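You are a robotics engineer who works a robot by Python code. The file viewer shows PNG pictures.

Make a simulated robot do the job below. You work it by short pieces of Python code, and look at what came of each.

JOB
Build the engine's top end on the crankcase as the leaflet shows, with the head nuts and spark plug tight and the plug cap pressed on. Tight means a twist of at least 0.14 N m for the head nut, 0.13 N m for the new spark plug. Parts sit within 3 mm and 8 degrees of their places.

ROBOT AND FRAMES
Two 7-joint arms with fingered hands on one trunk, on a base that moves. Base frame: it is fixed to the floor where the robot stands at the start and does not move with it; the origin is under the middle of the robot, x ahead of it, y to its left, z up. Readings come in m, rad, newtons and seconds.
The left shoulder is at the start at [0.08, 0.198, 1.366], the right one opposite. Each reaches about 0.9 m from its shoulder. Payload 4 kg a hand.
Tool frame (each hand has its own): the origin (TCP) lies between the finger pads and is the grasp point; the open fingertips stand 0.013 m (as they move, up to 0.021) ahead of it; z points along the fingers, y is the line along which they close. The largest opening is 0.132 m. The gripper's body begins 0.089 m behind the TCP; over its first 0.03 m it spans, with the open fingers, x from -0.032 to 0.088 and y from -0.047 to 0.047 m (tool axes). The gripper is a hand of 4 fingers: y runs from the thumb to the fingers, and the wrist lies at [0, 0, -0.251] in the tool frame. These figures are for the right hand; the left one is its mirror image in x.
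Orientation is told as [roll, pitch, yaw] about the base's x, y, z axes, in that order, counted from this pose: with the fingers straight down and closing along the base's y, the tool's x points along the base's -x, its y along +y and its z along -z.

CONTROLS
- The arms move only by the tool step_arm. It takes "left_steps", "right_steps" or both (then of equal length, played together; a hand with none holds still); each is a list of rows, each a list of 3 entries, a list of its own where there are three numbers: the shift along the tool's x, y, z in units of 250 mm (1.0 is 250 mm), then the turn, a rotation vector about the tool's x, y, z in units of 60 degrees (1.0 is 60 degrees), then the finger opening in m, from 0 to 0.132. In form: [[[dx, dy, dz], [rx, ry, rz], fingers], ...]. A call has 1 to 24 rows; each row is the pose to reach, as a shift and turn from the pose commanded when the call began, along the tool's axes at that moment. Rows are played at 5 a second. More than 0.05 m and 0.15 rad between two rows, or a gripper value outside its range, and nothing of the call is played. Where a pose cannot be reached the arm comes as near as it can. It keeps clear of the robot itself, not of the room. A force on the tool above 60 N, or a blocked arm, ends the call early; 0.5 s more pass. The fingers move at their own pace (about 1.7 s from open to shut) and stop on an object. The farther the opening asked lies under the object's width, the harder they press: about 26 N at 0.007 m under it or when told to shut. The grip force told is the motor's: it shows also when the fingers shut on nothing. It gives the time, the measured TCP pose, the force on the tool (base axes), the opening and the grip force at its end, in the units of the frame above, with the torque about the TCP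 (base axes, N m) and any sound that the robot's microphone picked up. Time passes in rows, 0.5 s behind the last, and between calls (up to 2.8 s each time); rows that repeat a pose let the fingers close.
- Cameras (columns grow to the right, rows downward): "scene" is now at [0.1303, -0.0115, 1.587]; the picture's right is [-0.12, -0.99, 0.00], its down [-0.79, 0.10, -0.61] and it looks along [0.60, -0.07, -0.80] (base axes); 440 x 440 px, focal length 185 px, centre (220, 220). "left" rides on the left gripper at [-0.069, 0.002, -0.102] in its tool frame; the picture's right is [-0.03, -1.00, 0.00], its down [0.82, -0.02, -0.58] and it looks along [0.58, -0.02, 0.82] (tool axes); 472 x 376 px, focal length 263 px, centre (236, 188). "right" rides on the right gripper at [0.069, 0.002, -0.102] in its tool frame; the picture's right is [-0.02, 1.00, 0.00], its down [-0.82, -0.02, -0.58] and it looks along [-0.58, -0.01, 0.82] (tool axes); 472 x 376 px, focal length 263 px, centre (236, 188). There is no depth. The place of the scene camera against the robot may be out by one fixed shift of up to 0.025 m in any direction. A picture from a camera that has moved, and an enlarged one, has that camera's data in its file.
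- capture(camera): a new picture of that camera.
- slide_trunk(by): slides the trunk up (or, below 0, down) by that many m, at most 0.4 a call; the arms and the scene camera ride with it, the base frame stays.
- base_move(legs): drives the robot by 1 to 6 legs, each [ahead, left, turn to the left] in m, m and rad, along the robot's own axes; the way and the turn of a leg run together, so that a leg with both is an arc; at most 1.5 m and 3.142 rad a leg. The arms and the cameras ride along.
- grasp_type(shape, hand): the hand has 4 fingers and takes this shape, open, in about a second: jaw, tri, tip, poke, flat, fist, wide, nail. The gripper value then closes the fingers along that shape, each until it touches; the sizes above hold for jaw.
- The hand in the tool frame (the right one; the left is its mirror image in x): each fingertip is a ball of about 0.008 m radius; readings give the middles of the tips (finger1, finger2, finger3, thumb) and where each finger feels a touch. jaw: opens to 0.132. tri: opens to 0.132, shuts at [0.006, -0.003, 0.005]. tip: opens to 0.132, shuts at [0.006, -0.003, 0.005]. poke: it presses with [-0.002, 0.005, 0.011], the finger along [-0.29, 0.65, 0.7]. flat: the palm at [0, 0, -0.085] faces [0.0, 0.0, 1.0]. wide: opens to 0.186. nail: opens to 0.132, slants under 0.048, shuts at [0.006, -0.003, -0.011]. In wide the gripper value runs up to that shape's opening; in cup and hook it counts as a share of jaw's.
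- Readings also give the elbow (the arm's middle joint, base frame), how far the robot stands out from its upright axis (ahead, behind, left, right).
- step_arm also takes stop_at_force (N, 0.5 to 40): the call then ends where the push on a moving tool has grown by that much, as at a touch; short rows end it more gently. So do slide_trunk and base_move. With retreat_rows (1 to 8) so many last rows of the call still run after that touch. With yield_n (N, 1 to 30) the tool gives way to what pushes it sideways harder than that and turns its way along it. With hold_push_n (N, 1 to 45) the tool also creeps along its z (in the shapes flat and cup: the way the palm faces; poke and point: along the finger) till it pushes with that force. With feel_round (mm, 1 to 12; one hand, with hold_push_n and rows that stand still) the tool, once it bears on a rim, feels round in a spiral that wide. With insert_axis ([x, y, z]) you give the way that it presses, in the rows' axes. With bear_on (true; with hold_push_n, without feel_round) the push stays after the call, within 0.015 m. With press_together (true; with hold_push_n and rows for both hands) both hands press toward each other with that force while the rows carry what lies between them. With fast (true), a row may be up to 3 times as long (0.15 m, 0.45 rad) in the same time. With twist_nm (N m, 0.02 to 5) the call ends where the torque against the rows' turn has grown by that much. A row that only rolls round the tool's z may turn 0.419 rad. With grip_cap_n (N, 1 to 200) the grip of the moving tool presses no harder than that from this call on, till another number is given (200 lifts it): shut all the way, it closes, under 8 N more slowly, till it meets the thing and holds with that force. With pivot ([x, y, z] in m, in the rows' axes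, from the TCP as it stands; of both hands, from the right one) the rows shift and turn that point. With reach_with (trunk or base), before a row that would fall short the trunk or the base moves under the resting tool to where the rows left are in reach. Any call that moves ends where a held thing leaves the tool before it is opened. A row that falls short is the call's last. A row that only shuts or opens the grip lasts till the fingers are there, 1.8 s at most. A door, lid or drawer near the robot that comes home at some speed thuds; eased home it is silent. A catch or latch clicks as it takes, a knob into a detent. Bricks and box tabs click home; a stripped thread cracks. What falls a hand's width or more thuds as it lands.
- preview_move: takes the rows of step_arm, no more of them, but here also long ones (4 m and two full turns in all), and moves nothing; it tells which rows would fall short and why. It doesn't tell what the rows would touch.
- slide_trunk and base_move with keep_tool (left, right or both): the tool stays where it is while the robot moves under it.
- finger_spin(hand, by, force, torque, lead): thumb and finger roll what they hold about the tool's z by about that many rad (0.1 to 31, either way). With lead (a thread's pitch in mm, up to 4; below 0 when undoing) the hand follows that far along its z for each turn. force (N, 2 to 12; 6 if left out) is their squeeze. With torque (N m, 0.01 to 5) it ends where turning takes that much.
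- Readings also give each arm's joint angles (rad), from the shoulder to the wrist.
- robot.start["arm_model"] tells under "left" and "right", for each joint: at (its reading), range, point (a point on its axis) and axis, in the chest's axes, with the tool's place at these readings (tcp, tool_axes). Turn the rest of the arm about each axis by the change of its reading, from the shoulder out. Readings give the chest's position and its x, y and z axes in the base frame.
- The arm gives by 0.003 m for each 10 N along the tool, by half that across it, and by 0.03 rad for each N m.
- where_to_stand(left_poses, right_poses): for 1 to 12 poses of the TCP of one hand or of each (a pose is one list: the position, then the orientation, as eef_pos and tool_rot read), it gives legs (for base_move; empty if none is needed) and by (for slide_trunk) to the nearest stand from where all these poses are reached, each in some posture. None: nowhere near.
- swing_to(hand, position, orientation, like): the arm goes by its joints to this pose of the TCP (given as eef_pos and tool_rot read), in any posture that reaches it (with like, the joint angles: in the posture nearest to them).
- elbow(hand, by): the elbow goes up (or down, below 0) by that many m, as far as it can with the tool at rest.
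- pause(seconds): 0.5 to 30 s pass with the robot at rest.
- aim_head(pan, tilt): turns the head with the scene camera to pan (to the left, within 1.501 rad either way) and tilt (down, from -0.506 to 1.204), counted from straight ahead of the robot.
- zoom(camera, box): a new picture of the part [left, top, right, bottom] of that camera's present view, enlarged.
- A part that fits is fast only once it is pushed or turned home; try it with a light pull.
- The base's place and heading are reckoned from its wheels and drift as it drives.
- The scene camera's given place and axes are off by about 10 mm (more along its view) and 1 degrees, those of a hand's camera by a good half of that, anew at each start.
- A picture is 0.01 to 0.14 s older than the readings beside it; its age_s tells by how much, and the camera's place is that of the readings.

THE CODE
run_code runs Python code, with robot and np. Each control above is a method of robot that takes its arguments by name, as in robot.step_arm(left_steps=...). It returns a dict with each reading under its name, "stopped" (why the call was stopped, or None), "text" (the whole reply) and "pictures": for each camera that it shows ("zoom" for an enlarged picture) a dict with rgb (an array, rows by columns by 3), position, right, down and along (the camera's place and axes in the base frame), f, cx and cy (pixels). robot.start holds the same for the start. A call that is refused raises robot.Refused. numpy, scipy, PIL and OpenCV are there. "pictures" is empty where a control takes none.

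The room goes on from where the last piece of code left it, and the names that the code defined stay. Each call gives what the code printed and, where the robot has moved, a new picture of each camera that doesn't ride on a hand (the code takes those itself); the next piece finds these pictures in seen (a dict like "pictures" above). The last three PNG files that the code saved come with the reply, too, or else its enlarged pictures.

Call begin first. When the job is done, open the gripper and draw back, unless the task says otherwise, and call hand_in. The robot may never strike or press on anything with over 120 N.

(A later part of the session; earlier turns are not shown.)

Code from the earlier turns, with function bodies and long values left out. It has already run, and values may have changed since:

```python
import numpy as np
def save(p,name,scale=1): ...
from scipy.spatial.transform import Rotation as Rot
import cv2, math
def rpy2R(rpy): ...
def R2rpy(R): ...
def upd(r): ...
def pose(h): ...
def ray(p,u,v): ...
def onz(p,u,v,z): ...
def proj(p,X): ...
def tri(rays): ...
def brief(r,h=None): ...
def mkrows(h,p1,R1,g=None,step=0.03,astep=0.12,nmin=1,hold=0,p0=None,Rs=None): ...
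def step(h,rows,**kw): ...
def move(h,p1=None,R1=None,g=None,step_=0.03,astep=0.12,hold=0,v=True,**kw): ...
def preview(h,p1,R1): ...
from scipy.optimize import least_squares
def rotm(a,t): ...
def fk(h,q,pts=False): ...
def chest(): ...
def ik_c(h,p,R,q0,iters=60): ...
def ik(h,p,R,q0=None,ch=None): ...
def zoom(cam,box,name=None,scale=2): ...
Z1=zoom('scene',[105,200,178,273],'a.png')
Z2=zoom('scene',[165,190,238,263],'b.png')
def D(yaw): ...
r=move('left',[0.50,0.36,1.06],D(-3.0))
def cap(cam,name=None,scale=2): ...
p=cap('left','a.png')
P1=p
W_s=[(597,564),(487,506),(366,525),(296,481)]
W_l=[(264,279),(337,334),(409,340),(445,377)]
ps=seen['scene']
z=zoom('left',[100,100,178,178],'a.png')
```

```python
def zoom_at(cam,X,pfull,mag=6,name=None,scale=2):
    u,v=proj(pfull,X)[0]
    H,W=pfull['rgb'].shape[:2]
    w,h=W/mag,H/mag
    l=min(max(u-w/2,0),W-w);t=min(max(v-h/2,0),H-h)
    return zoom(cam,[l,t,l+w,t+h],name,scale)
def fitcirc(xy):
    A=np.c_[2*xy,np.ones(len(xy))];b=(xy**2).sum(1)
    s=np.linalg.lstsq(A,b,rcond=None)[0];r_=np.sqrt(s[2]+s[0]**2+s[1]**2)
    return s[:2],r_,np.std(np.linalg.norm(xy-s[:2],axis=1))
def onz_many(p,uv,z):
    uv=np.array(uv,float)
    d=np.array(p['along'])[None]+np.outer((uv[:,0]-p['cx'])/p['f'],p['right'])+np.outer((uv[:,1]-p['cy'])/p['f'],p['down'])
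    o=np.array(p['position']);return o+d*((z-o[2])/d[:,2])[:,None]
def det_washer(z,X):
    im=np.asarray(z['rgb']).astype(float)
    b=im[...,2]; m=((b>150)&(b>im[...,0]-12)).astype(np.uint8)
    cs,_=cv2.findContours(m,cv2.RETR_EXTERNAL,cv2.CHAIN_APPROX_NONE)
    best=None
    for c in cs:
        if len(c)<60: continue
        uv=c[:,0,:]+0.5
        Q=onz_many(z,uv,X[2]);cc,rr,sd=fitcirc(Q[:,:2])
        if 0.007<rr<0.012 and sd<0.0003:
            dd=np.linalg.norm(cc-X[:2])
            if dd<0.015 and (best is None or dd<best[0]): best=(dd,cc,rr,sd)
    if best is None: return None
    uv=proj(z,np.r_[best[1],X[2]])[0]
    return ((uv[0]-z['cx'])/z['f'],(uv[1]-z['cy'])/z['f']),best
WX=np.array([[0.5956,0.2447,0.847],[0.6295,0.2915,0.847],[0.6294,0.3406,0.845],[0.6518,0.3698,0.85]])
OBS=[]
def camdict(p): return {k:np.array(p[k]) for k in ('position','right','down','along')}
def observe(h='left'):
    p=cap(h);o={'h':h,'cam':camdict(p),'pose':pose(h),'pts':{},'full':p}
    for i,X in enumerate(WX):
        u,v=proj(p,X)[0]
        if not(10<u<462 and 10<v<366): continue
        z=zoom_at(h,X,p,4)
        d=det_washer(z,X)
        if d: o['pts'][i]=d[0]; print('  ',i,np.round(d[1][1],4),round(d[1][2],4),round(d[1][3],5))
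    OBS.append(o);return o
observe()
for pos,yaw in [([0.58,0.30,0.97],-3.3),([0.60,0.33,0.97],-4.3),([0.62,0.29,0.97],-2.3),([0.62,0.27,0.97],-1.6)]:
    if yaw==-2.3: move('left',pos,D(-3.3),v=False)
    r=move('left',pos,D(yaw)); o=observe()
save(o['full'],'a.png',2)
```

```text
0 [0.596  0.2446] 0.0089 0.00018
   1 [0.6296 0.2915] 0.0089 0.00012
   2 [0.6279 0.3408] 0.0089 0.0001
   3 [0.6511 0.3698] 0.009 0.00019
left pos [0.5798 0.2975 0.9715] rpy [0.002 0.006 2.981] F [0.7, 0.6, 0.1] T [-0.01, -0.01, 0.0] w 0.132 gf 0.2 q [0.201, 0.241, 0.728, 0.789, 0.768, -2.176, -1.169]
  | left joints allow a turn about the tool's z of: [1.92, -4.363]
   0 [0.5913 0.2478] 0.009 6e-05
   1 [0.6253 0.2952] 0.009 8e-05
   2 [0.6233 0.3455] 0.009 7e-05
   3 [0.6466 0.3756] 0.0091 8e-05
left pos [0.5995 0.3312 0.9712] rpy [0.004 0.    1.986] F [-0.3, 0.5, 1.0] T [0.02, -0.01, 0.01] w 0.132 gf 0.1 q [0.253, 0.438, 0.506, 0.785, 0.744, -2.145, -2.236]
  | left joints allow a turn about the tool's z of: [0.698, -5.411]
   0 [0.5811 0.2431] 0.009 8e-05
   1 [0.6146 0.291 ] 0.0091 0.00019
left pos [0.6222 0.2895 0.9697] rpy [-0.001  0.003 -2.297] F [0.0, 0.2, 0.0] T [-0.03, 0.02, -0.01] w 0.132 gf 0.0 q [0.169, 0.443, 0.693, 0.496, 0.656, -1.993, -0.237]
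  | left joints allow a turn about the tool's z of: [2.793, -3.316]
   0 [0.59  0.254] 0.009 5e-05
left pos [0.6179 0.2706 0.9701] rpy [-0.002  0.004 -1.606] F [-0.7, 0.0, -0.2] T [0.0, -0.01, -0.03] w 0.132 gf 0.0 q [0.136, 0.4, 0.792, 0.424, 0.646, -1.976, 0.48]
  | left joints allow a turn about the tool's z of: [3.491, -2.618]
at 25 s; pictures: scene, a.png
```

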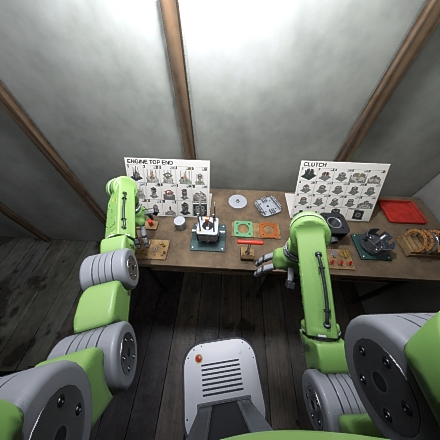

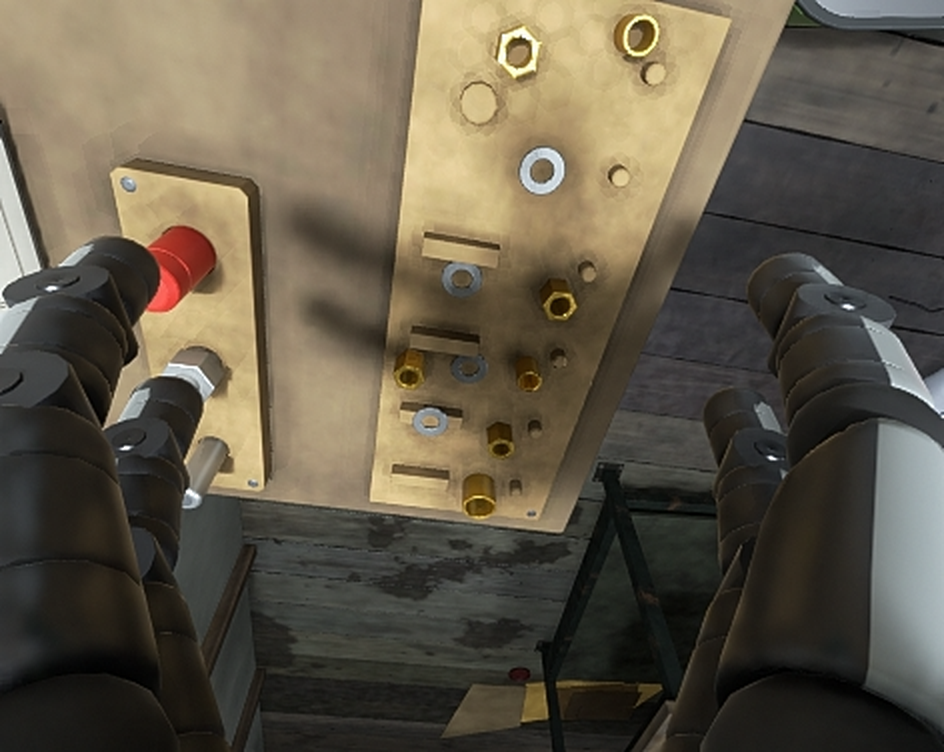

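```python
def det_washer(z,X,tol=0.022):
    im=cv2.GaussianBlur(np.asarray(z['rgb']).astype(np.float32),(0,0),0.8)
    m=((im[...,2]>0.86*im[...,0])&(im[...,2]>35)).astype(np.uint8)
    cs,_=cv2.findContours(m,cv2.RETR_EXTERNAL,cv2.CHAIN_APPROX_NONE)
    best=None
    for c in cs:
        if len(c)<60: continue
        uv=c[:,0,:]+0.5
        Q=onz_many(z,uv,X[2]);cc,rr,sd=fitcirc(Q[:,:2])
        if 0.007<rr<0.012 and sd<0.0004:
            dd=np.linalg.norm(cc-X[:2])
            if dd<tol and (best is None or dd<best[0]): best=(dd,cc,rr,sd)
    if best is None: return None
    uv=proj(z,np.r_[best[1],X[2]])[0]
    return ((uv[0]-z['cx'])/z['f'],(uv[1]-z['cy'])/z['f']),best
WX=np.array([[0.585,0.246,0.847],[0.620,0.293,0.847],[0.619,0.343,0.847],[0.642,0.373,0.852]])
OBS=[]
observe()
views=[([0.66,0.30,0.97],[0,0,-0.8]),([0.68,0.31,0.98],[0,0,0.0]),([0.64,0.30,0.94],[0,0,-0.3]),([0.62,0.26,1.04],[0,0,-1.4]),
([0.58,0.27,0.95],[0,0,-2.4]),([0.57,0.31,0.93],[0,0,-3.2]),([0.52,0.31,1.04],[0,0,-3.2]),([0.59,0.35,0.96],[0,0,-4.0]),([0.62,0.35,0.96],[0,0,-4.7])]
for pos,rpy in views:
    r=move('left',pos,rpy2R(rpy),v=False); print(r['stopped'],r['left_eef_pos'],r['left_tool_rot']); o=observe()
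save(o['full'],'a.png',2)
```

```text
0 [0.5896 0.259 ] 0.0093 7e-05
   1 [0.6233 0.3068] 0.009 0.00038
   3 [0.6419 0.3886] 0.0096 0.00017
None [0.6589, 0.3001, 0.9686] [0.001, -0.007, -0.8]
   0 [0.582  0.2594] 0.0094 0.0001
   1 [0.6156 0.3069] 0.0093 0.00012
   2 [0.6125 0.3572] 0.0093 9e-05
   3 [0.6324 0.3881] 0.0096 0.0001
None [0.6808, 0.3101, 0.98] [0.002, 0.001, 0.002]
   0 [0.5745 0.258 ] 0.0093 0.00014
   1 [0.6082 0.305 ] 0.0093 0.0001
   2 [0.6051 0.3548] 0.0094 0.0001
   3 [0.6242 0.3846] 0.0096 0.00011
None [0.6397, 0.2983, 0.9422] [0.002, 0.001, -0.304]
   0 [0.5785 0.2582] 0.0093 0.00015
   1 [0.6124 0.3057] 0.0093 0.00012
   2 [0.6092 0.3562] 0.0094 9e-05
   3 [0.6291 0.3869] 0.0097 0.00012
None [0.6208, 0.261, 1.0395] [-0.001, -0.004, -1.397]
   0 [0.5886 0.2606] 0.0092 8e-05
   1 [0.6221 0.3078] 0.0091 0.00022
   3 [0.6402 0.3881] 0.0094 0.00015
None [0.5783, 0.2703, 0.9509] [0.0, 0.001, -2.401]
   0 [0.5932 0.254 ] 0.0094 0.0001
   3 [0.6482 0.3843] 0.0098 0.00018
None [0.5691, 0.3103, 0.9287] [-0.002, 0.0, 3.081]
   0 [0.5911 0.2472] 0.0095 0.00014
   1 [0.6251 0.2948] 0.0095 0.00011
   2 [0.6222 0.3449] 0.0094 9e-05
   3 [0.646 0.375] 0.0097 0.00011
None [0.5215, 0.309, 1.0408] [-0.002, 0.002, 3.083]
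   0 [0.5914 0.2469] 0.0093 0.00014
   1 [0.6248 0.2935] 0.0092 0.00013
   2 [0.6217 0.3425] 0.0092 0.00011
   3 [0.6444 0.3715] 0.0093 0.00013
None [0.5904, 0.3517, 0.9599] [0.005, -0.001, 2.285]
   0 [0.586  0.2395] 0.0096 0.00013
   1 [0.6202 0.2878] 0.0097 0.0002
   2 [0.6172 0.3386] 0.0096 0.00021
   3 [0.6399 0.3673] 0.0097 8e-05
None [0.6199, 0.3488, 0.9596] [0.004, 0.003, 1.579]
   0 [0.5786 0.2433] 0.0095 0.00012
   1 [0.6129 0.2912] 0.0096 0.0002
   2 [0.6102 0.3414] 0.0096 0.00029
   3 [0.6316 0.3696] 0.0096 8e-05
at 44 s; pictures: scene, a.png
```

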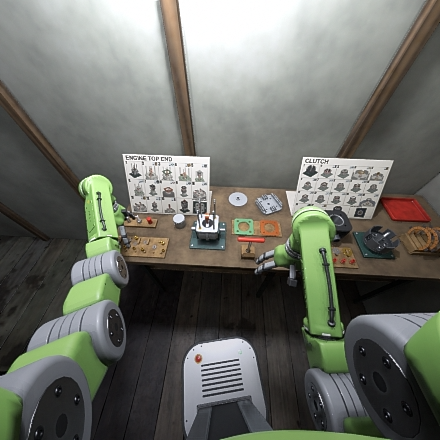

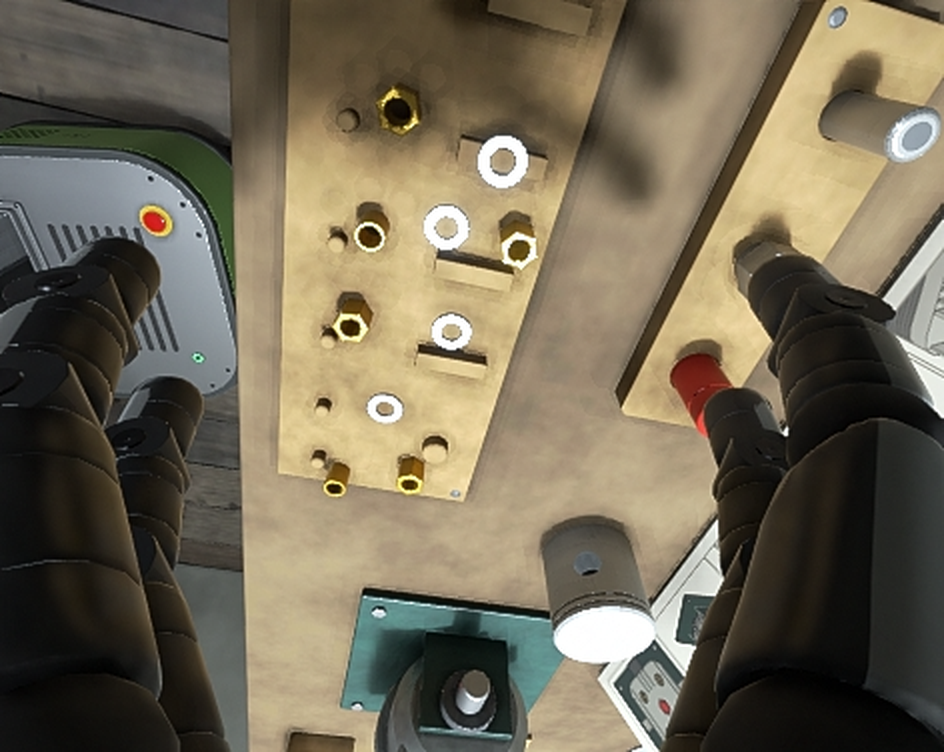

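```python
def camR(c): 
    M=np.array([c['right'],c['down'],c['along']]).T
    U,_,Vt=np.linalg.svd(M);return U@Vt
def ba(OBS,WX,extra=False,noise=True):
    n=len(WX);m=len(OBS)
    def res(x):
        dr,dt=x[:3],x[3:6];fs,k1=x[6:8];X=x[8:8+3*n].reshape(n,3);nz=x[8+3*n:].reshape(m,6);out=[]
        for j,o in enumerate(OBS):
            Rc=camR(o['cam']);c=o['cam']['position']+Rc@dt;Rc=Rc@Rot.from_rotvec(dr).as_matrix()
            if noise:
                Rn=Rot.from_rotvec(nz[j,:3]).as_matrix();tp=o['pose'][0]
                c=tp+Rn@(c-tp)+nz[j,3:];Rc=Rn@Rc
            for i,uv in o['pts'].items():
                Y=Rc.T@(X[i]-c);xy=Y[:2]/Y[2]
                xy=xy*(1+fs+k1*(xy@xy))
                out+=list((xy-uv)/0.0006)
        out+=list((nz[:,:3]/0.002).ravel())+list((nz[:,3:]/0.0004).ravel())
        out+=[fs/(0.05 if extra else 1e-6),k1/(0.1 if extra else 1e-6)]
        return np.array(out)
    s=least_squares(res,np.r_[np.zeros(8),WX.ravel(),np.zeros(6*m)],x_scale=1e-3)
    C=np.linalg.inv(s.jac.T@s.jac)
    print('cost',s.cost*2,'n',len(s.fun)-len(s.x));print(s.x[:8],'\nsd',np.sqrt(np.diag(C))[:8]);print(s.x[8:8+3*n].reshape(n,3))
    return s
s=ba(OBS,WX); print(s.x[20:].reshape(-1,6)); s2=ba(OBS,WX,True)
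for o in OBS:
    p_,R_=o['pose'];print(R_.T@(o['cam']['position']-p_),Rot.from_matrix(R_.T@camR(o['cam'])).as_rotvec())
```

```text
cost 55.22308242965652 n 54
[ 0.008   0.0035  0.0171  0.0036 -0.0273  0.0388 -0.      0.    ] 
sd [0.0025 0.0061 0.0094 0.0013 0.0244 0.0346 0.     0.    ]
[[0.5845 0.2552 0.8097]
 [0.6174 0.2998 0.8098]
 [0.6154 0.3471 0.8099]
 [0.6357 0.3742 0.8178]]
[[-0.0003  0.0009 -0.001  -0.0002 -0.0003  0.0002]
 [ 0.0009  0.0007  0.0002 -0.0004  0.0002 -0.0003]
 [-0.002  -0.0016  0.0007  0.0005 -0.0004  0.0001]
 [ 0.0014  0.0001 -0.0001 -0.0001  0.0003  0.0003]
 [-0.     -0.0006 -0.0001  0.0001  0.     -0.0001]
 [-0.0009  0.0013 -0.0005 -0.0001  0.0002 -0.0005]
 [-0.0019 -0.0019  0.0005  0.0004 -0.0004  0.0009]
 [ 0.0005 -0.0032  0.0003  0.0003  0.      0.0005]
 [ 0.003   0.0015  0.0002 -0.0003  0.0003 -0.0011]
 [ 0.      0.0009 -0.0001 -0.0002  0.0001  0.    ]]
cost 53.79856959018214 n 54
[ 0.0076  0.0038  0.0164  0.0036 -0.0225  0.0322 -0.0071  0.0068] 
sd [0.0026 0.006  0.0093 0.0013 0.0249 0.0351 0.0088 0.0171]
[[0.5844 0.2548 0.818 ]
 [0.6174 0.2997 0.8181]
 [0.6154 0.3473 0.8182]
 [0.6358 0.3745 0.8262]]
[-0.0681  0.003  -0.1002] [-0.4765  0.493  -1.5413]
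[-0.0705  0.0025 -0.1031] [-0.4775  0.489  -1.5392]
[-0.0689  0.0024 -0.1021] [-0.4795  0.4919 -1.5396]
[-0.0696  0.0026 -0.1012] [-0.4765  0.4906 -1.5409]
[-0.0689  0.003  -0.1029] [-0.477   0.4925 -1.5405]
[-0.0686  0.0024 -0.1011] [-0.4788  0.492  -1.5392]
[-0.0682  0.0014 -0.101 ] [-0.4756  0.4876 -1.5422]
[-0.0697  0.0012 -0.1005] [-0.4762  0.4893 -1.5418]
[-0.0683  0.0011 -0.1033] [-0.4816  0.4905 -1.5397]
[-0.0695  0.0003 -0.1017] [-0.4791  0.4893 -1.5423]
at 44 s; pictures: none, as the robot has not moved
```

```python
def T(yaw,tx=0,ty=0):
    return D(yaw)@Rot.from_rotvec([tx,ty,0]).as_matrix()
WX=np.array([[0.5845,0.253,0.843],[0.6174,0.2998,0.843],[0.6154,0.3471,0.843],[0.6357,0.3742,0.851]])
views=[([0.61,0.33,0.97],T(-4.0,0,-0.5)),([0.60,0.31,0.96],T(-3.2,0,-0.5)),([0.50,0.31,0.96],T(-3.2,0,0.4)),([0.56,0.26,0.96],T(-3.2,0.45,0)),([0.56,0.37,0.96],T(-3.2,-0.45,0)),([0.61,0.31,0.97],T(-1.8,0,-0.45)),([0.61,0.22,0.97],T(-1.6,0,0.3))]
for pos,R in views:
    c=np.array(pos)+R@np.array([-0.069,0.002,-0.102]);al=R@np.array([0.58,-0.02,0.82])
    q,e=ik('left',pos,R)
    print(pos,'look at',c+al*(0.845-c[2])/al[2],'wrist',np.array(pos)-0.251*R[:,2],round(e,4))
```

```text
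[0.61, 0.33, 0.97] look at [0.6234 0.319  0.845 ] wrist [0.6887 0.2389 1.1903] 0.0001
[0.6, 0.31, 0.96] look at [0.6161 0.3118 0.845 ] wrist [0.7201 0.303  1.1803] 0.0423
[0.5, 0.31, 0.96] look at [0.6902 0.3038 0.845 ] wrist [0.4024 0.3157 1.1912] 0.0
[0.56, 0.26, 0.96] look at [0.658 0.314 0.845] wrist [0.5536 0.151  1.186 ] 0.0
[0.56, 0.37, 0.96] look at [0.6491 0.3131 0.845 ] wrist [0.5664 0.479  1.186 ] 0.0
[0.61, 0.31, 0.97] look at [0.6124 0.3336 0.845 ] wrist [0.6348 0.4163 1.196 ] 0.0001
[0.61, 0.22, 0.97] look at [0.6103 0.387  0.845 ] wrist [0.6078 0.1459 1.2098] 0.0
at 44 s; pictures: none, as the robot has not moved
```

```python
views[1]=([0.56,0.31,0.96],T(-3.2,0,-0.3))
for pos,R in views:
    r=move('left',pos,R,v=False); print(r['stopped'],r['left_eef_pos'],r['left_tool_rot'],r['left_force']); o=observe()
save(o['full'],'a.png',2)
s=ba(OBS,WX); print(s.x[20:].reshape(-1,6)); s2=ba(OBS,WX,True); s3=ba(OBS,WX,False,False)
```

```text
None [0.6112, 0.3293, 0.9683] [0.002, -0.499, 2.289] [0.3, 0.3, 0.5]
   0 [0.581  0.2448] 0.0096 8e-05
   1 [0.6151 0.2929] 0.0093 0.00011
   2 [0.612  0.3437] 0.0091 0.0001
   3 [0.6332 0.3728] 0.0093 0.00012
None [0.5573, 0.3107, 0.9611] [-0.008, -0.292, 3.086] [0.6, -0.9, -0.7]
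   0 [0.5916 0.2456] 0.0097 0.00012
   1 [0.626  0.2936] 0.0096 9e-05
   2 [0.623  0.3442] 0.0095 9e-05
   3 [0.6445 0.3736] 0.0096 0.0001
None [0.4996, 0.3107, 0.9599] [0.005, 0.392, 3.082] [0.0, 0.4, 0.5]
None [0.5619, 0.2586, 0.9593] [-0.454, 0.006, 3.085] [-0.5, 0.5, -0.1]
   0 [0.5937 0.2542] 0.0096 0.00011
   3 [0.6472 0.3825] 0.0097 0.00016
None [0.559, 0.3709, 0.9611] [0.451, 0.0, 3.08] [0.0, 0.7, 0.4]
   0 [0.5952 0.2346] 0.0099 0.0002
   1 [0.6301 0.2839] 0.0099 0.0002
   2 [0.6267 0.3358] 0.0099 0.00015
   3 [0.6489 0.3656] 0.0098 0.00013
None [0.6105, 0.3119, 0.9699] [0.002, -0.454, -1.798] [0.6, -0.1, 0.7]
   0 [0.5892 0.252 ] 0.0094 6e-05
   1 [0.623  0.2995] 0.0094 0.00013
   2 [0.62   0.3499] 0.0094 9e-05
   3 [0.6411 0.3792] 0.0095 0.0001
None [0.6107, 0.2199, 0.9681] [0.0, 0.301, -1.604] [0.7, 0.3, -0.6]
   0 [0.5871 0.267 ] 0.0096 0.0001
cost 91.17613384842689 n 92
[ 0.0079  0.0097  0.0045  0.0023  0.0013 -0.0014 -0.      0.    ] 
sd [0.002  0.0032 0.0052 0.0007 0.0006 0.0011 0.     0.    ]
[[0.5853 0.2548 0.8593]
 [0.6175 0.2997 0.8594]
 [0.6148 0.3471 0.8595]
 [0.6348 0.3744 0.8674]]
[[ 0.0002  0.0018 -0.0007 -0.0007 -0.0002  0.0001]
 [ 0.0002  0.0007  0.0003 -0.0005  0.0001 -0.0003]
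 [-0.0018 -0.0012  0.0006  0.0006 -0.0004  0.0001]
 [ 0.0005  0.     -0.0001 -0.0001  0.      0.0002]
 [-0.001   0.0002  0.0002 -0.0001 -0.0002 -0.0002]
 [-0.0008  0.0011 -0.0003 -0.0002  0.0002 -0.0004]
 [-0.0009 -0.0015  0.0003  0.0003 -0.0004  0.0009]
 [ 0.0002 -0.0033 -0.0003  0.0004 -0.      0.0006]
 [ 0.0031  0.0016 -0.0001 -0.0006  0.0004 -0.0012]
 [ 0.0001  0.0007  0.0002 -0.0003  0.     -0.    ]
 [ 0.0006 -0.0012 -0.0003  0.0004  0.0002 -0.0002]
 [ 0.0003  0.0017  0.0019 -0.0006  0.0003  0.    ]
 [ 0.     -0.      0.     -0.      0.      0.    ]
 [-0.0019  0.0008 -0.0013 -0.     -0.0004 -0.0004]
 [-0.0006 -0.0007 -0.0001  0.0002 -0.0002  0.0001]
 [ 0.0009  0.0001 -0.0004  0.      0.0003  0.0006]
 [ 0.001  -0.0026 -0.001   0.001   0.0003  0.0001]]
cost 90.81050861146699 n 92
[ 0.0077  0.0098  0.0043  0.0023  0.0012 -0.0012 -0.0031  0.0029] 
sd [0.0021 0.0032 0.0052 0.0007 0.0006 0.0013 0.0069 0.0134]
[[0.5853 0.2547 0.8593]
 [0.6175 0.2997 0.8594]
 [0.6148 0.3472 0.8594]
 [0.6348 0.3745 0.8674]]
cost 1907.5598701426854 n 92
[ 0.0079  0.0131  0.0047  0.0015  0.0014 -0.002   0.     -0.    ] 
sd [0.0006 0.0007 0.0011 0.0002 0.0002 0.0003 0.     0.    ]
[[0.5853 0.2546 0.8593]
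 [0.6176 0.2997 0.8595]
 [0.6148 0.3471 0.8594]
 [0.6349 0.3745 0.8677]]
at 60 s; pictures: scene, a.png
```

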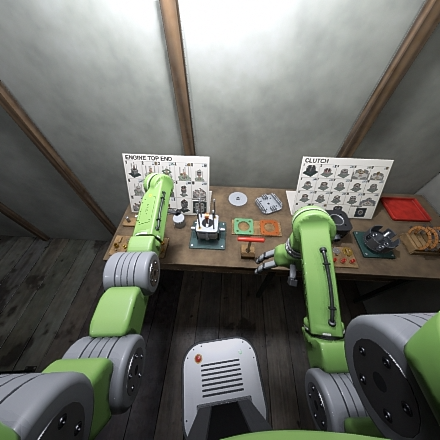

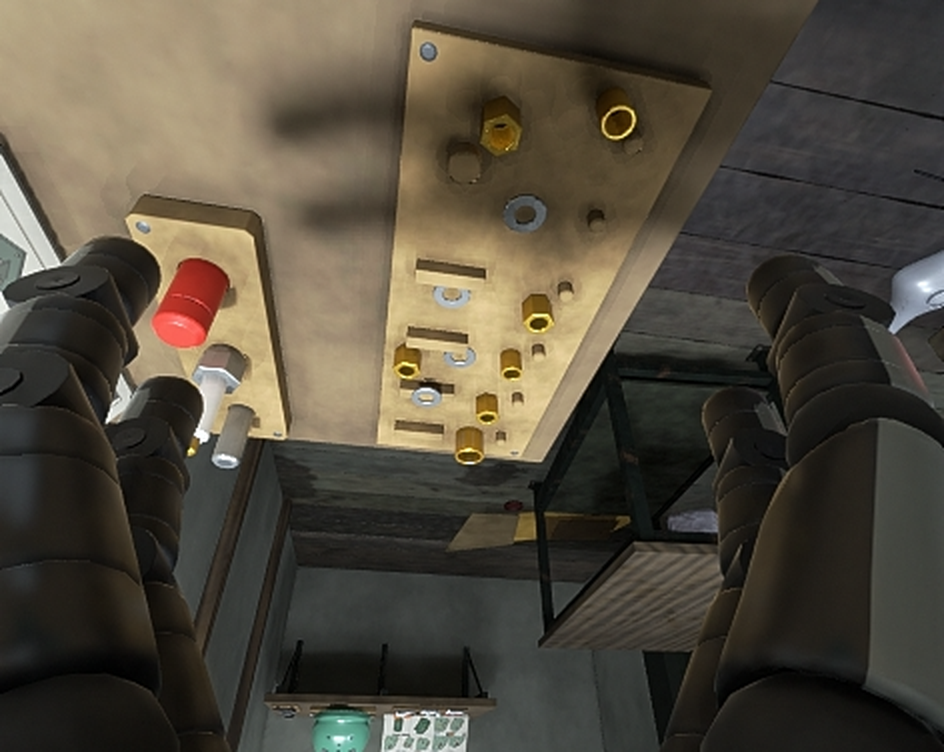

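```python
def nominal(OBS):
    ts=[];Rs=[]
    for o in OBS:
        p_,R_=o['pose'];ts.append(R_.T@(o['cam']['position']-p_));Rs.append(R_.T@camR(o['cam']))
    return np.mean(ts,0),Rot.from_matrix(np.array(Rs)).mean().as_matrix(),np.std(ts,0)
tn,Rn_,sd=nominal(OBS);print(tn,sd)
def blend(o,w):
    p_,R_=o['pose'];c1=p_+R_@tn;R1=R_@Rn_;c0=o['cam']['position'];Rc0=camR(o['cam'])
    R=Rot.from_rotvec(w*Rot.from_matrix(R1@Rc0.T).as_rotvec()).as_matrix()@Rc0
    o2=dict(o);o2['cam']={'position':c0+w*(c1-c0),'right':R[:,0],'down':R[:,1],'along':R[:,2]};return o2
for w in [0,0.3,0.5,0.7,1.0]:
    print('w',w);s3=ba([blend(o,w) for o in OBS],WX,False,False)
```

```text
[-0.0691  0.002  -0.1017] [0.0008 0.0009 0.0011]
w 0
cost 1907.5598701425554 n 92
[ 0.0079  0.0131  0.0047  0.0015  0.0014 -0.002   0.     -0.    ] 
sd [0.0006 0.0007 0.0011 0.0002 0.0002 0.0003 0.     0.    ]
[[0.5853 0.2546 0.8593]
 [0.6176 0.2997 0.8595]
 [0.6148 0.3471 0.8594]
 [0.6349 0.3745 0.8677]]
w 0.3
cost 893.4959292176896 n 92
[ 0.008   0.0138  0.0049  0.0013  0.0011 -0.0012  0.     -0.    ] 
sd [0.0006 0.0007 0.0011 0.0002 0.0002 0.0003 0.     0.    ]
[[0.5852 0.2548 0.8589]
 [0.6174 0.2997 0.8591]
 [0.6147 0.347  0.8591]
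 [0.6346 0.3743 0.8673]]
w 0.5
cost 603.0976082444565 n 92
[ 0.0081  0.0142  0.0051  0.0012  0.001  -0.0007  0.     -0.    ] 
sd [0.0006 0.0007 0.0011 0.0002 0.0002 0.0003 0.     0.    ]
[[0.5852 0.2548 0.8587]
 [0.6173 0.2997 0.8588]
 [0.6146 0.3469 0.8589]
 [0.6345 0.3742 0.8671]]
w 0.7
cost 623.9065620180431 n 92
[ 0.0082  0.0146  0.0052  0.0011  0.0008 -0.0003  0.     -0.    ] 
sd [0.0006 0.0007 0.0011 0.0002 0.0002 0.0003 0.     0.    ]
[[0.5851 0.2548 0.8584]
 [0.6172 0.2996 0.8586]
 [0.6144 0.3469 0.8587]
 [0.6344 0.3741 0.8668]]
w 1.0
cost 1241.9640227237273 n 92
[0.0083 0.0151 0.0054 0.001  0.0006 0.0001 0.     0.    ] 
sd [0.0006 0.0007 0.0011 0.0002 0.0002 0.0003 0.     0.    ]
[[0.585  0.2548 0.858 ]
 [0.6171 0.2996 0.8581]
 [0.6143 0.3469 0.8584]
 [0.6342 0.3741 0.8664]]
at 60 s; pictures: none, as the robot has not moved
```

```python
OB2=[blend(o,0.55) for o in OBS]
s=ba(OB2,WX)
CAL={'left':dict(dr=(s.x[:3]+s3.x[:3])/2,dt=(s.x[3:6]+s3.x[3:6])/2,tn=tn,Rn=Rn_)}
s3=ba(OB2,WX,False,False)
CAL['left']['dr']=(s.x[:3]+s3.x[:3])/2;CAL['left']['dt']=(s.x[3:6]+s3.x[3:6])/2
def cam_in_tool(h):
    c=CAL[h];return c['tn']+c['Rn']@c['dt'], c['Rn']@Rot.from_rotvec(c['dr']).as_matrix()
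def fuse(h,p):
    c=CAL[h];p_,R_=pose(h)
    Rt=camR(p)@c['Rn'].T;pt=np.array(p['position'])-Rt@c['tn']
    R=Rot.from_rotvec(0.55*Rot.from_matrix(R_@Rt.T).as_rotvec()).as_matrix()@Rt
    cpos=0.45*np.array(p['position'])+0.55*(p_+R_@c['tn'])
    return cpos-R@c['tn'],R
def calib(h,p):
    p=dict(p);pt,Rt=fuse(h,p);t,Rc=cam_in_tool(h)
    R=Rt@Rc;p['position']=pt+Rt@t;p['right'],p['down'],p['along']=R.T;p['tcp']=pt;p['Rt']=Rt
    return p
def capc(h,name=None,scale=2):
    return calib(h,cap(h,name,scale))
def zoomc(h,X,pf,mag=4,name=None,scale=2):
    z=zoom_at(h,X,pf,mag,name,scale)
    z=dict(z)
    for k in ('position','right','down','along','tcp','Rt'):
        if k in pf: z[k]=pf[k]
    return z
print(cam_in_tool('left'))
move('left',[0.60,0.22,1.06],D(-3.0))
r=move('left',[0.63,0.13,1.08],D(-4.7+2*np.pi))
E1=capc('left','a.png')
```

```text
cost 39.56685605779242 n 92
[ 0.0089  0.0107  0.0037  0.0021  0.0012 -0.0001 -0.      0.    ] 
sd [0.002  0.0032 0.0052 0.0007 0.0006 0.0011 0.     0.    ]
[[0.5853 0.2549 0.8589]
 [0.6173 0.2997 0.8591]
 [0.6145 0.3469 0.8592]
 [0.6344 0.3741 0.8671]]
cost 579.0507486647741 n 92
[ 0.0081  0.0143  0.0051  0.0012  0.0009 -0.0006  0.     -0.    ] 
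sd [0.0006 0.0007 0.0011 0.0002 0.0002 0.0003 0.     0.    ]
[[0.5852 0.2548 0.8586]
 [0.6173 0.2997 0.8588]
 [0.6145 0.3469 0.8589]
 [0.6345 0.3742 0.867 ]]
(array([-0.0685,  0.0003, -0.1026]), array([[-0.0292,  0.8209,  0.5703],
       [-0.9995, -0.0165, -0.0274],
       [-0.0131, -0.5709,  0.8209]]))
left pos [0.601  0.2183 1.061 ] rpy [-0.001 -0.006 -2.995] F [-0.4, 0.4, 0.2] T [0.0, 0.02, 0.02] w 0.132 gf 0.1 q [0.04, 0.281, 1.162, 0.424, 0.901, -2.386, -0.565]
  | left joints allow a turn about the tool's z of: [2.793, -3.665]
left pos [0.6297 0.1288 1.0807] rpy [-0.004 -0.003  1.579] F [-0.2, -0.1, 0.5] T [0.01, -0.01, -0.01] w 0.132 gf 0.1 q [-0.124, 0.506, 0.827, 0.614, 1.007, -2.532, -1.998]
  | left joints allow a turn about the tool's z of: [1.222, -5.236]
at 67 s; pictures: scene, a.png
```

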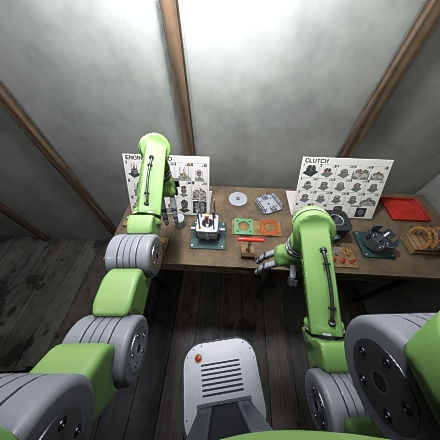

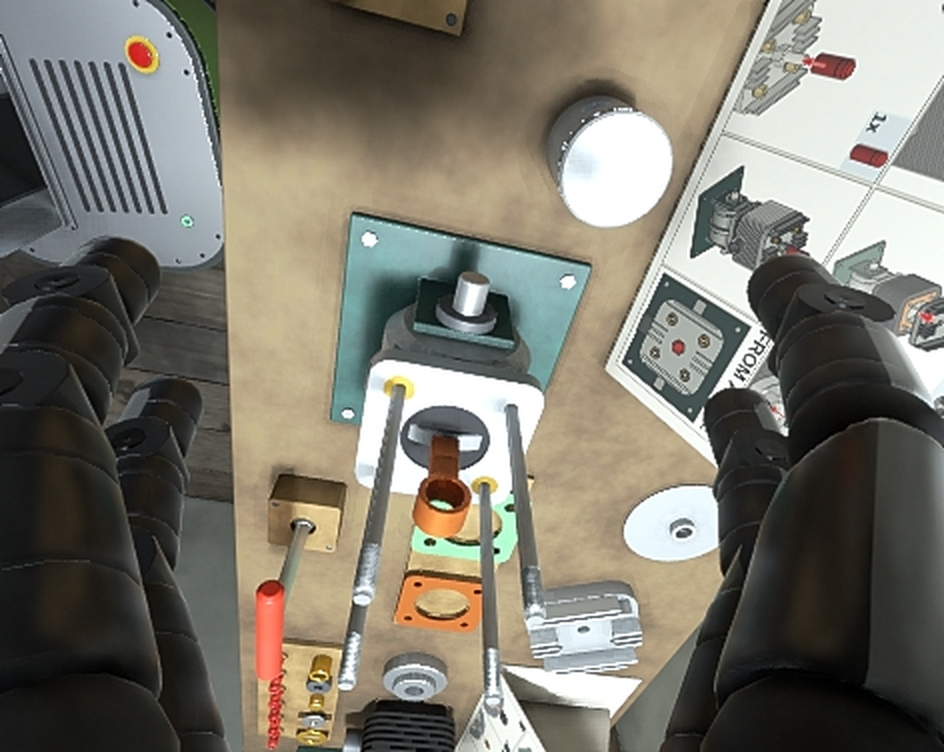

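```python
def zbox(h,pf,box,name=None,scale=2):
    z=dict(zoom(h,box,name,scale))
    for k in ('position','right','down','along','tcp','Rt'):
        if k in pf: z[k]=pf[k]
    return z
E1a=zbox('left',E1,[160,165,290,269],'a.png')
E1b=zbox('left',E1,[160,260,290,364],'b.png')
E1c=zbox('left',E1,[300,120,400,220],'c.png')
for nm,a,b in [('FL',(393,243),(364,600)),('BL',(415,106),(535,613)),('BR',(596,115),(494,703)),('FR',(582,254),(346,686)),('FLb',(423,459),(399,386)),('BRb',(605,336),(484,486))]:
    print(nm,tri([ray(Z2,a[0]/2,a[1]/2),ray(E1,b[0]/2,b[1]/2)]))
```

```text
FL (array([0.6006, 0.0199, 1.0753]), [0.004521435126586265, 0.004521435126586242])
BL (array([0.6637, 0.0085, 1.0724]), [0.003927141295048238, 0.003927141295048231])
BR (array([ 0.6504, -0.0527,  1.0763]), [0.002267994065086273, 0.0022679940650864017])
FR (array([ 0.5881, -0.0407,  1.0763]), [0.004020930372146233, 0.004020930372146233])
FLb (array([0.6019, 0.0227, 0.9502]), [0.00626720789139467, 0.00626720789139474])
BRb (array([ 0.6518, -0.052 ,  0.9503]), [0.004342216853404428, 0.004342216853404479])
at 67 s; pictures: a.png, b.png, c.png
```

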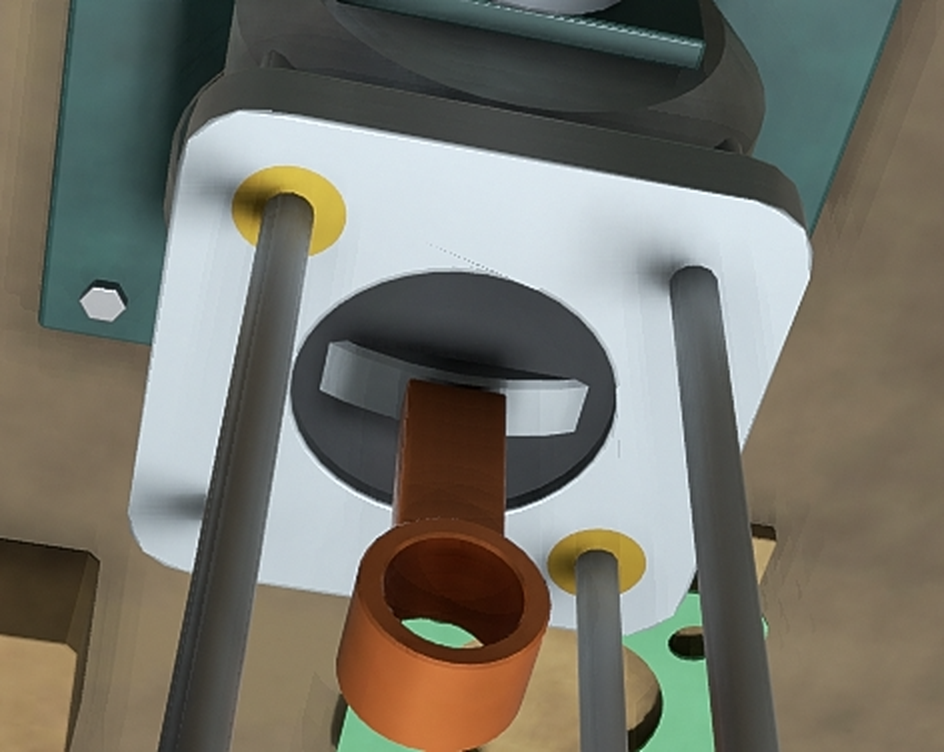

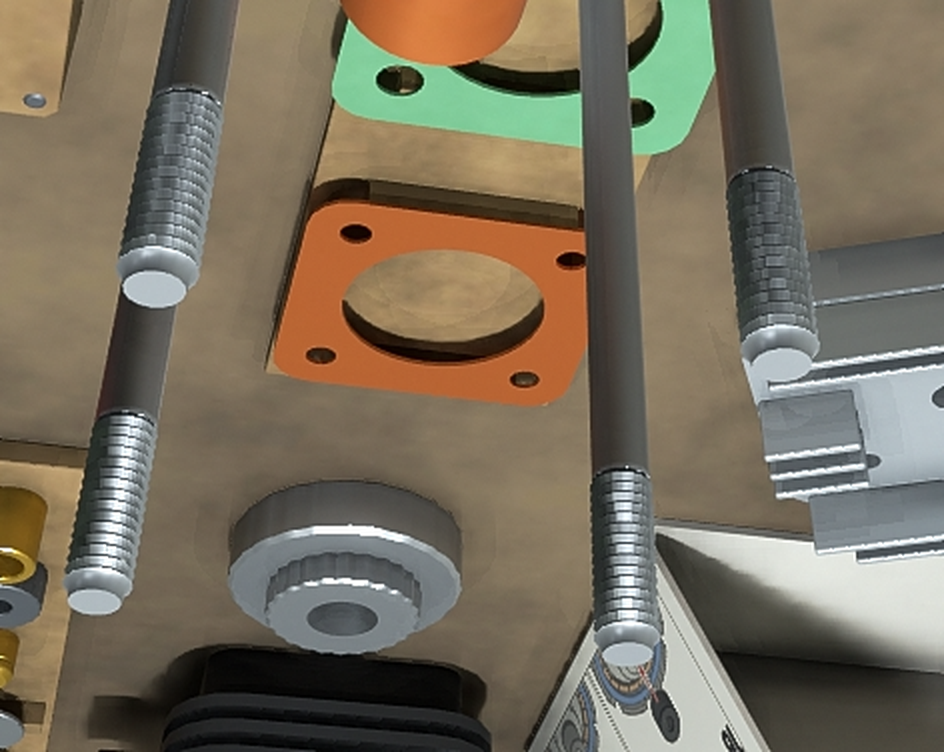

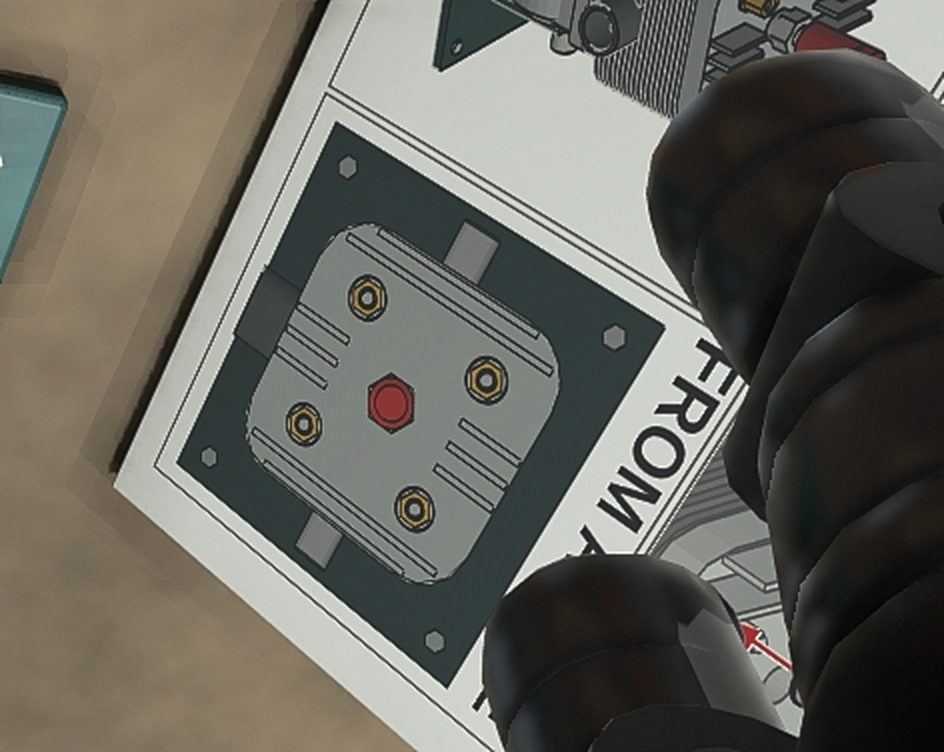

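```python
move('left',[0.60,0.12,1.13],D(2.2),v=False)
r=move('left',[0.575,0.00,1.14],D(2.95))
E2=capc('left','a.png')
C0=np.array([0.626,-0.016,0.955])
E2a=zoomc('left',C0+[0,0,0.02],E2,3.5,'b.png')
E2b=zoomc('left',C0+[0,0,0.125],E2,2.5,'c.png')
```

```text
left pos [ 0.5756 -0.0008  1.1415] rpy [0.004 0.001 2.944] F [0.3, -0.2, 0.6] T [-0.01, 0.02, 0.04] w 0.132 gf 0.0 q [-0.377, 0.454, 1.283, 0.206, 1.009, -2.524, -0.382]
  | left joints allow a turn about the tool's z of: [2.793, -3.491]
at 70 s; pictures: scene, a.png, b.png, c.png
```

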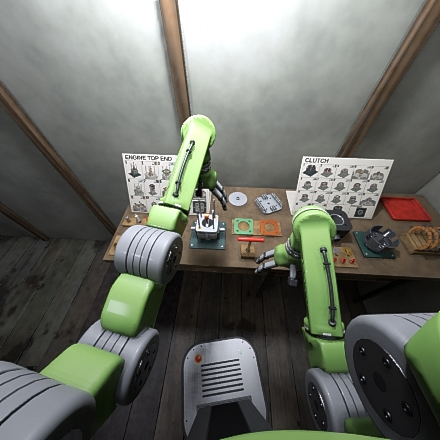

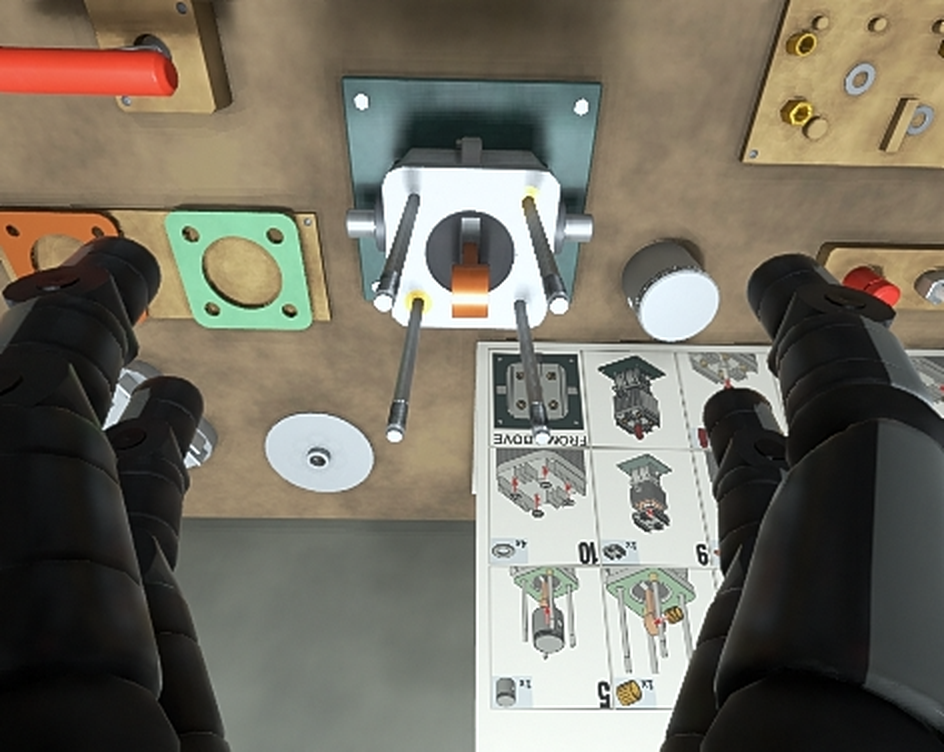

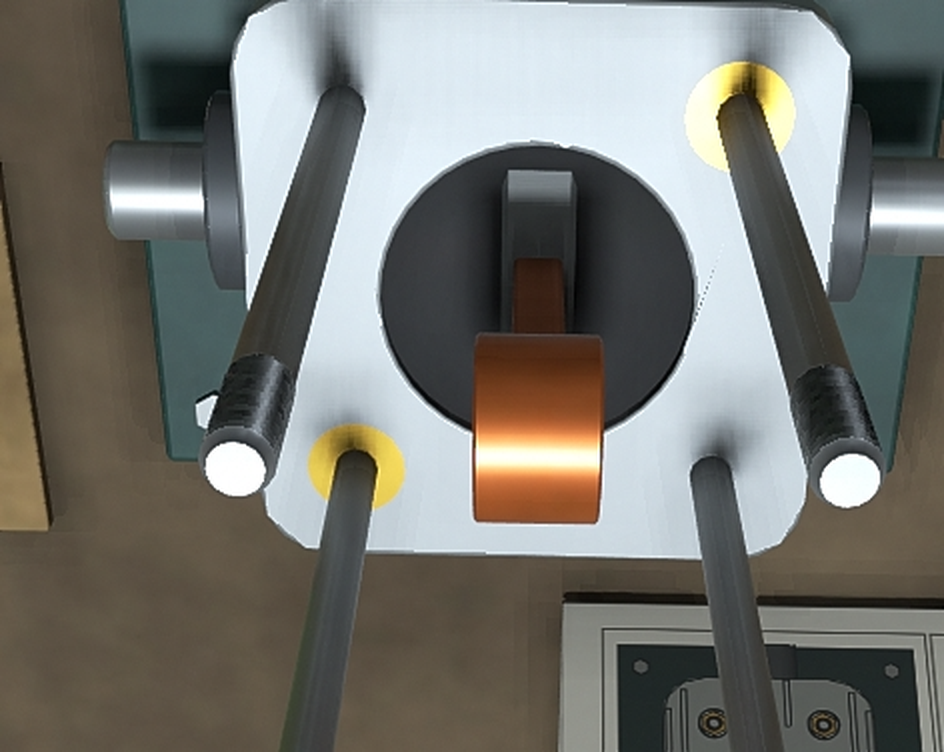

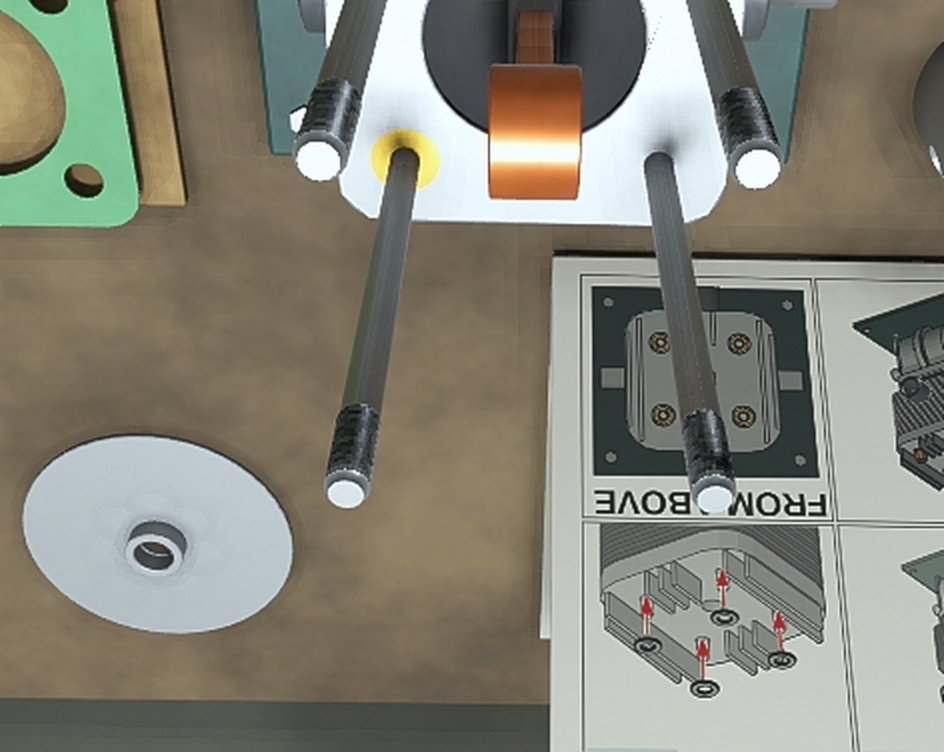

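```python
def R2(p,u,v): return ray(p,u/2,v/2)
ST={}
for nm,a,b in [('FL',(154,288),(757,168)),('BL',(781,364),(714,497)),('BR',(627,653),(345,493)),('FR',(95,601),(318,160))]:
    ST[nm],e=tri([R2(E1b,*a),R2(E2b,*b)]);print(nm,ST[nm],e)
for nm,a,b in [('FLb',(289,211),(740,117)),('BRb',(596,564),(357,467)),('bore',(454,392),(538,291))]:
    print(nm,tri([R2(E1a,*a),R2(E2a,*b)]))
def det_blob(z,X,rad,test,tol=0.004,rtol=0.35,sdmax=0.0003):
    im=cv2.GaussianBlur(np.asarray(z['rgb']).astype(np.float32),(0,0),0.6)
    m=test(im).astype(np.uint8)
    cs,_=cv2.findContours(m,cv2.RETR_LIST,cv2.CHAIN_APPROX_NONE)
    best=None
    for c in cs:
        if len(c)<20: continue
        Q=onz_many(z,c[:,0,:]+0.5,X[2]);cc,rr,sd=fitcirc(Q[:,:2])
        dd=np.linalg.norm(cc-X[:2])
        if abs(rr/rad-1)<rtol and sd<sdmax and dd<tol and (best is None or sd<best[3]): best=(dd,cc,rr,sd)
    return best
def det_top(z,X,rad=0.0027,tol=0.004):
    u,v=proj(z,X)[0];im=np.asarray(z['rgb']).astype(np.float32)
    col=np.median(im[int(v)-2:int(v)+3,int(u)-2:int(u)+3].reshape(-1,3),0)
    best=None
    for th in (12,20,30,45):
        b=det_blob(z,X,rad,lambda i:np.abs(i-col).max(2)<th,tol)
        if b and (best is None or b[3]<best[3]): best=b
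    return best
SOBS=[]
def obs_studs():
    pf=capc('left');o={'pf':pf,'pts':{}}
    for nm,X in ST.items():
        u,v=proj(pf,X)[0]
        if not(5<u<467 and 5<v<371): continue
        z=zoomc('left',X,pf,6);b=det_top(z,X)
        if b: o['pts'][nm]=ray(z,*proj(z,np.r_[b[1],X[2]])[0]);print('  ',nm,b[1],round(b[2],5),round(b[3],5))
    SOBS.append(o);return pf
obs_studs()
for pos,yaw in [([0.62,-0.02,1.13],2.95),([0.63,0.02,1.12],1.7),([0.61,0.0,1.14],2.3),([0.61,-0.03,1.13],-2.4),([0.62,-0.04,1.13],-1.7)]:
    move('left',pos,D(yaw),v=False);pf=obs_studs()
for nm in ST:
    print(nm,tri([o['pts'][nm] for o in SOBS if nm in o['pts']]))
save(pf,'a.png',2)
```

```text
FL [0.5984 0.0305 1.078 ] [0.0001399213673933286, 0.00013992136739338838]
BL [0.6591 0.0188 1.0782] [0.00011993069732526372, 0.00011993069732513446]
BR [ 0.6475 -0.042   1.0782] [0.00010171188478457102, 0.00010171188478460938]
FR [ 0.5868 -0.0303  1.078 ] [1.3654879757526286e-05, 1.3654879757640483e-05]
FLb (array([0.5991, 0.0311, 0.9554]), [0.000117132751101271, 0.00011713275110119182])
BRb (array([ 0.648 , -0.0411,  0.956 ]), [0.0003258621937388499, 0.00032586219373885125])
bore (array([ 0.6231, -0.0051,  0.9534]), [0.0007468581689981904, 0.0007468581689982442])
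   FL [0.5988 0.0306] 0.0029 4e-05
   BL [0.6597 0.0189] 0.00281 5e-05
   BR [ 0.6477 -0.0418] 0.00288 5e-05
   FR [ 0.587  -0.0303] 0.00286 4e-05
   BL [0.6598 0.0191] 0.00281 4e-05
   BR [ 0.6479 -0.0417] 0.00289 4e-05
   BR [ 0.6475 -0.0405] 0.0029 5e-05
   FR [ 0.5868 -0.029 ] 0.0029 4e-05
   BL [0.6592 0.0197] 0.00289 4e-05
   BR [ 0.6475 -0.0408] 0.00282 4e-05
   FR [ 0.5871 -0.0294] 0.003 0.00019
   FL [0.5982 0.03  ] 0.00286 4e-05
   BL [0.6592 0.0182] 0.00289 5e-05
   BR [ 0.6476 -0.0429] 0.0029 4e-05
   FL [0.5992 0.0297] 0.00286 4e-05
   BL [0.6599 0.0178] 0.00286 5e-05
   BR [ 0.6485 -0.0427] 0.00286 0.0003
FL (array([0.5989, 0.0306, 1.0772]), [0.00032116438756719516, 0.0005163483228805341, 0.0002430020702990685])
BL (array([0.6604, 0.0192, 1.0768]), [0.00045192707916795233, 0.00031224374957994935, 0.00040614140806615606, 0.0002517574370421298, 0.0001465579473127017])
BR (array([ 0.6485, -0.0421,  1.0766]), [0.0004276667896040674, 0.0003251306316563699, 0.0007203158280949311, 0.00038136731125646935, 0.0003803455180971694, 0.0003128096620840317])
FR (array([ 0.587 , -0.0299,  1.0774]), [0.0005541243330268554, 0.0005119781239377178, 0.0002462605571788903])
at 81 s; pictures: scene, a.png
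```

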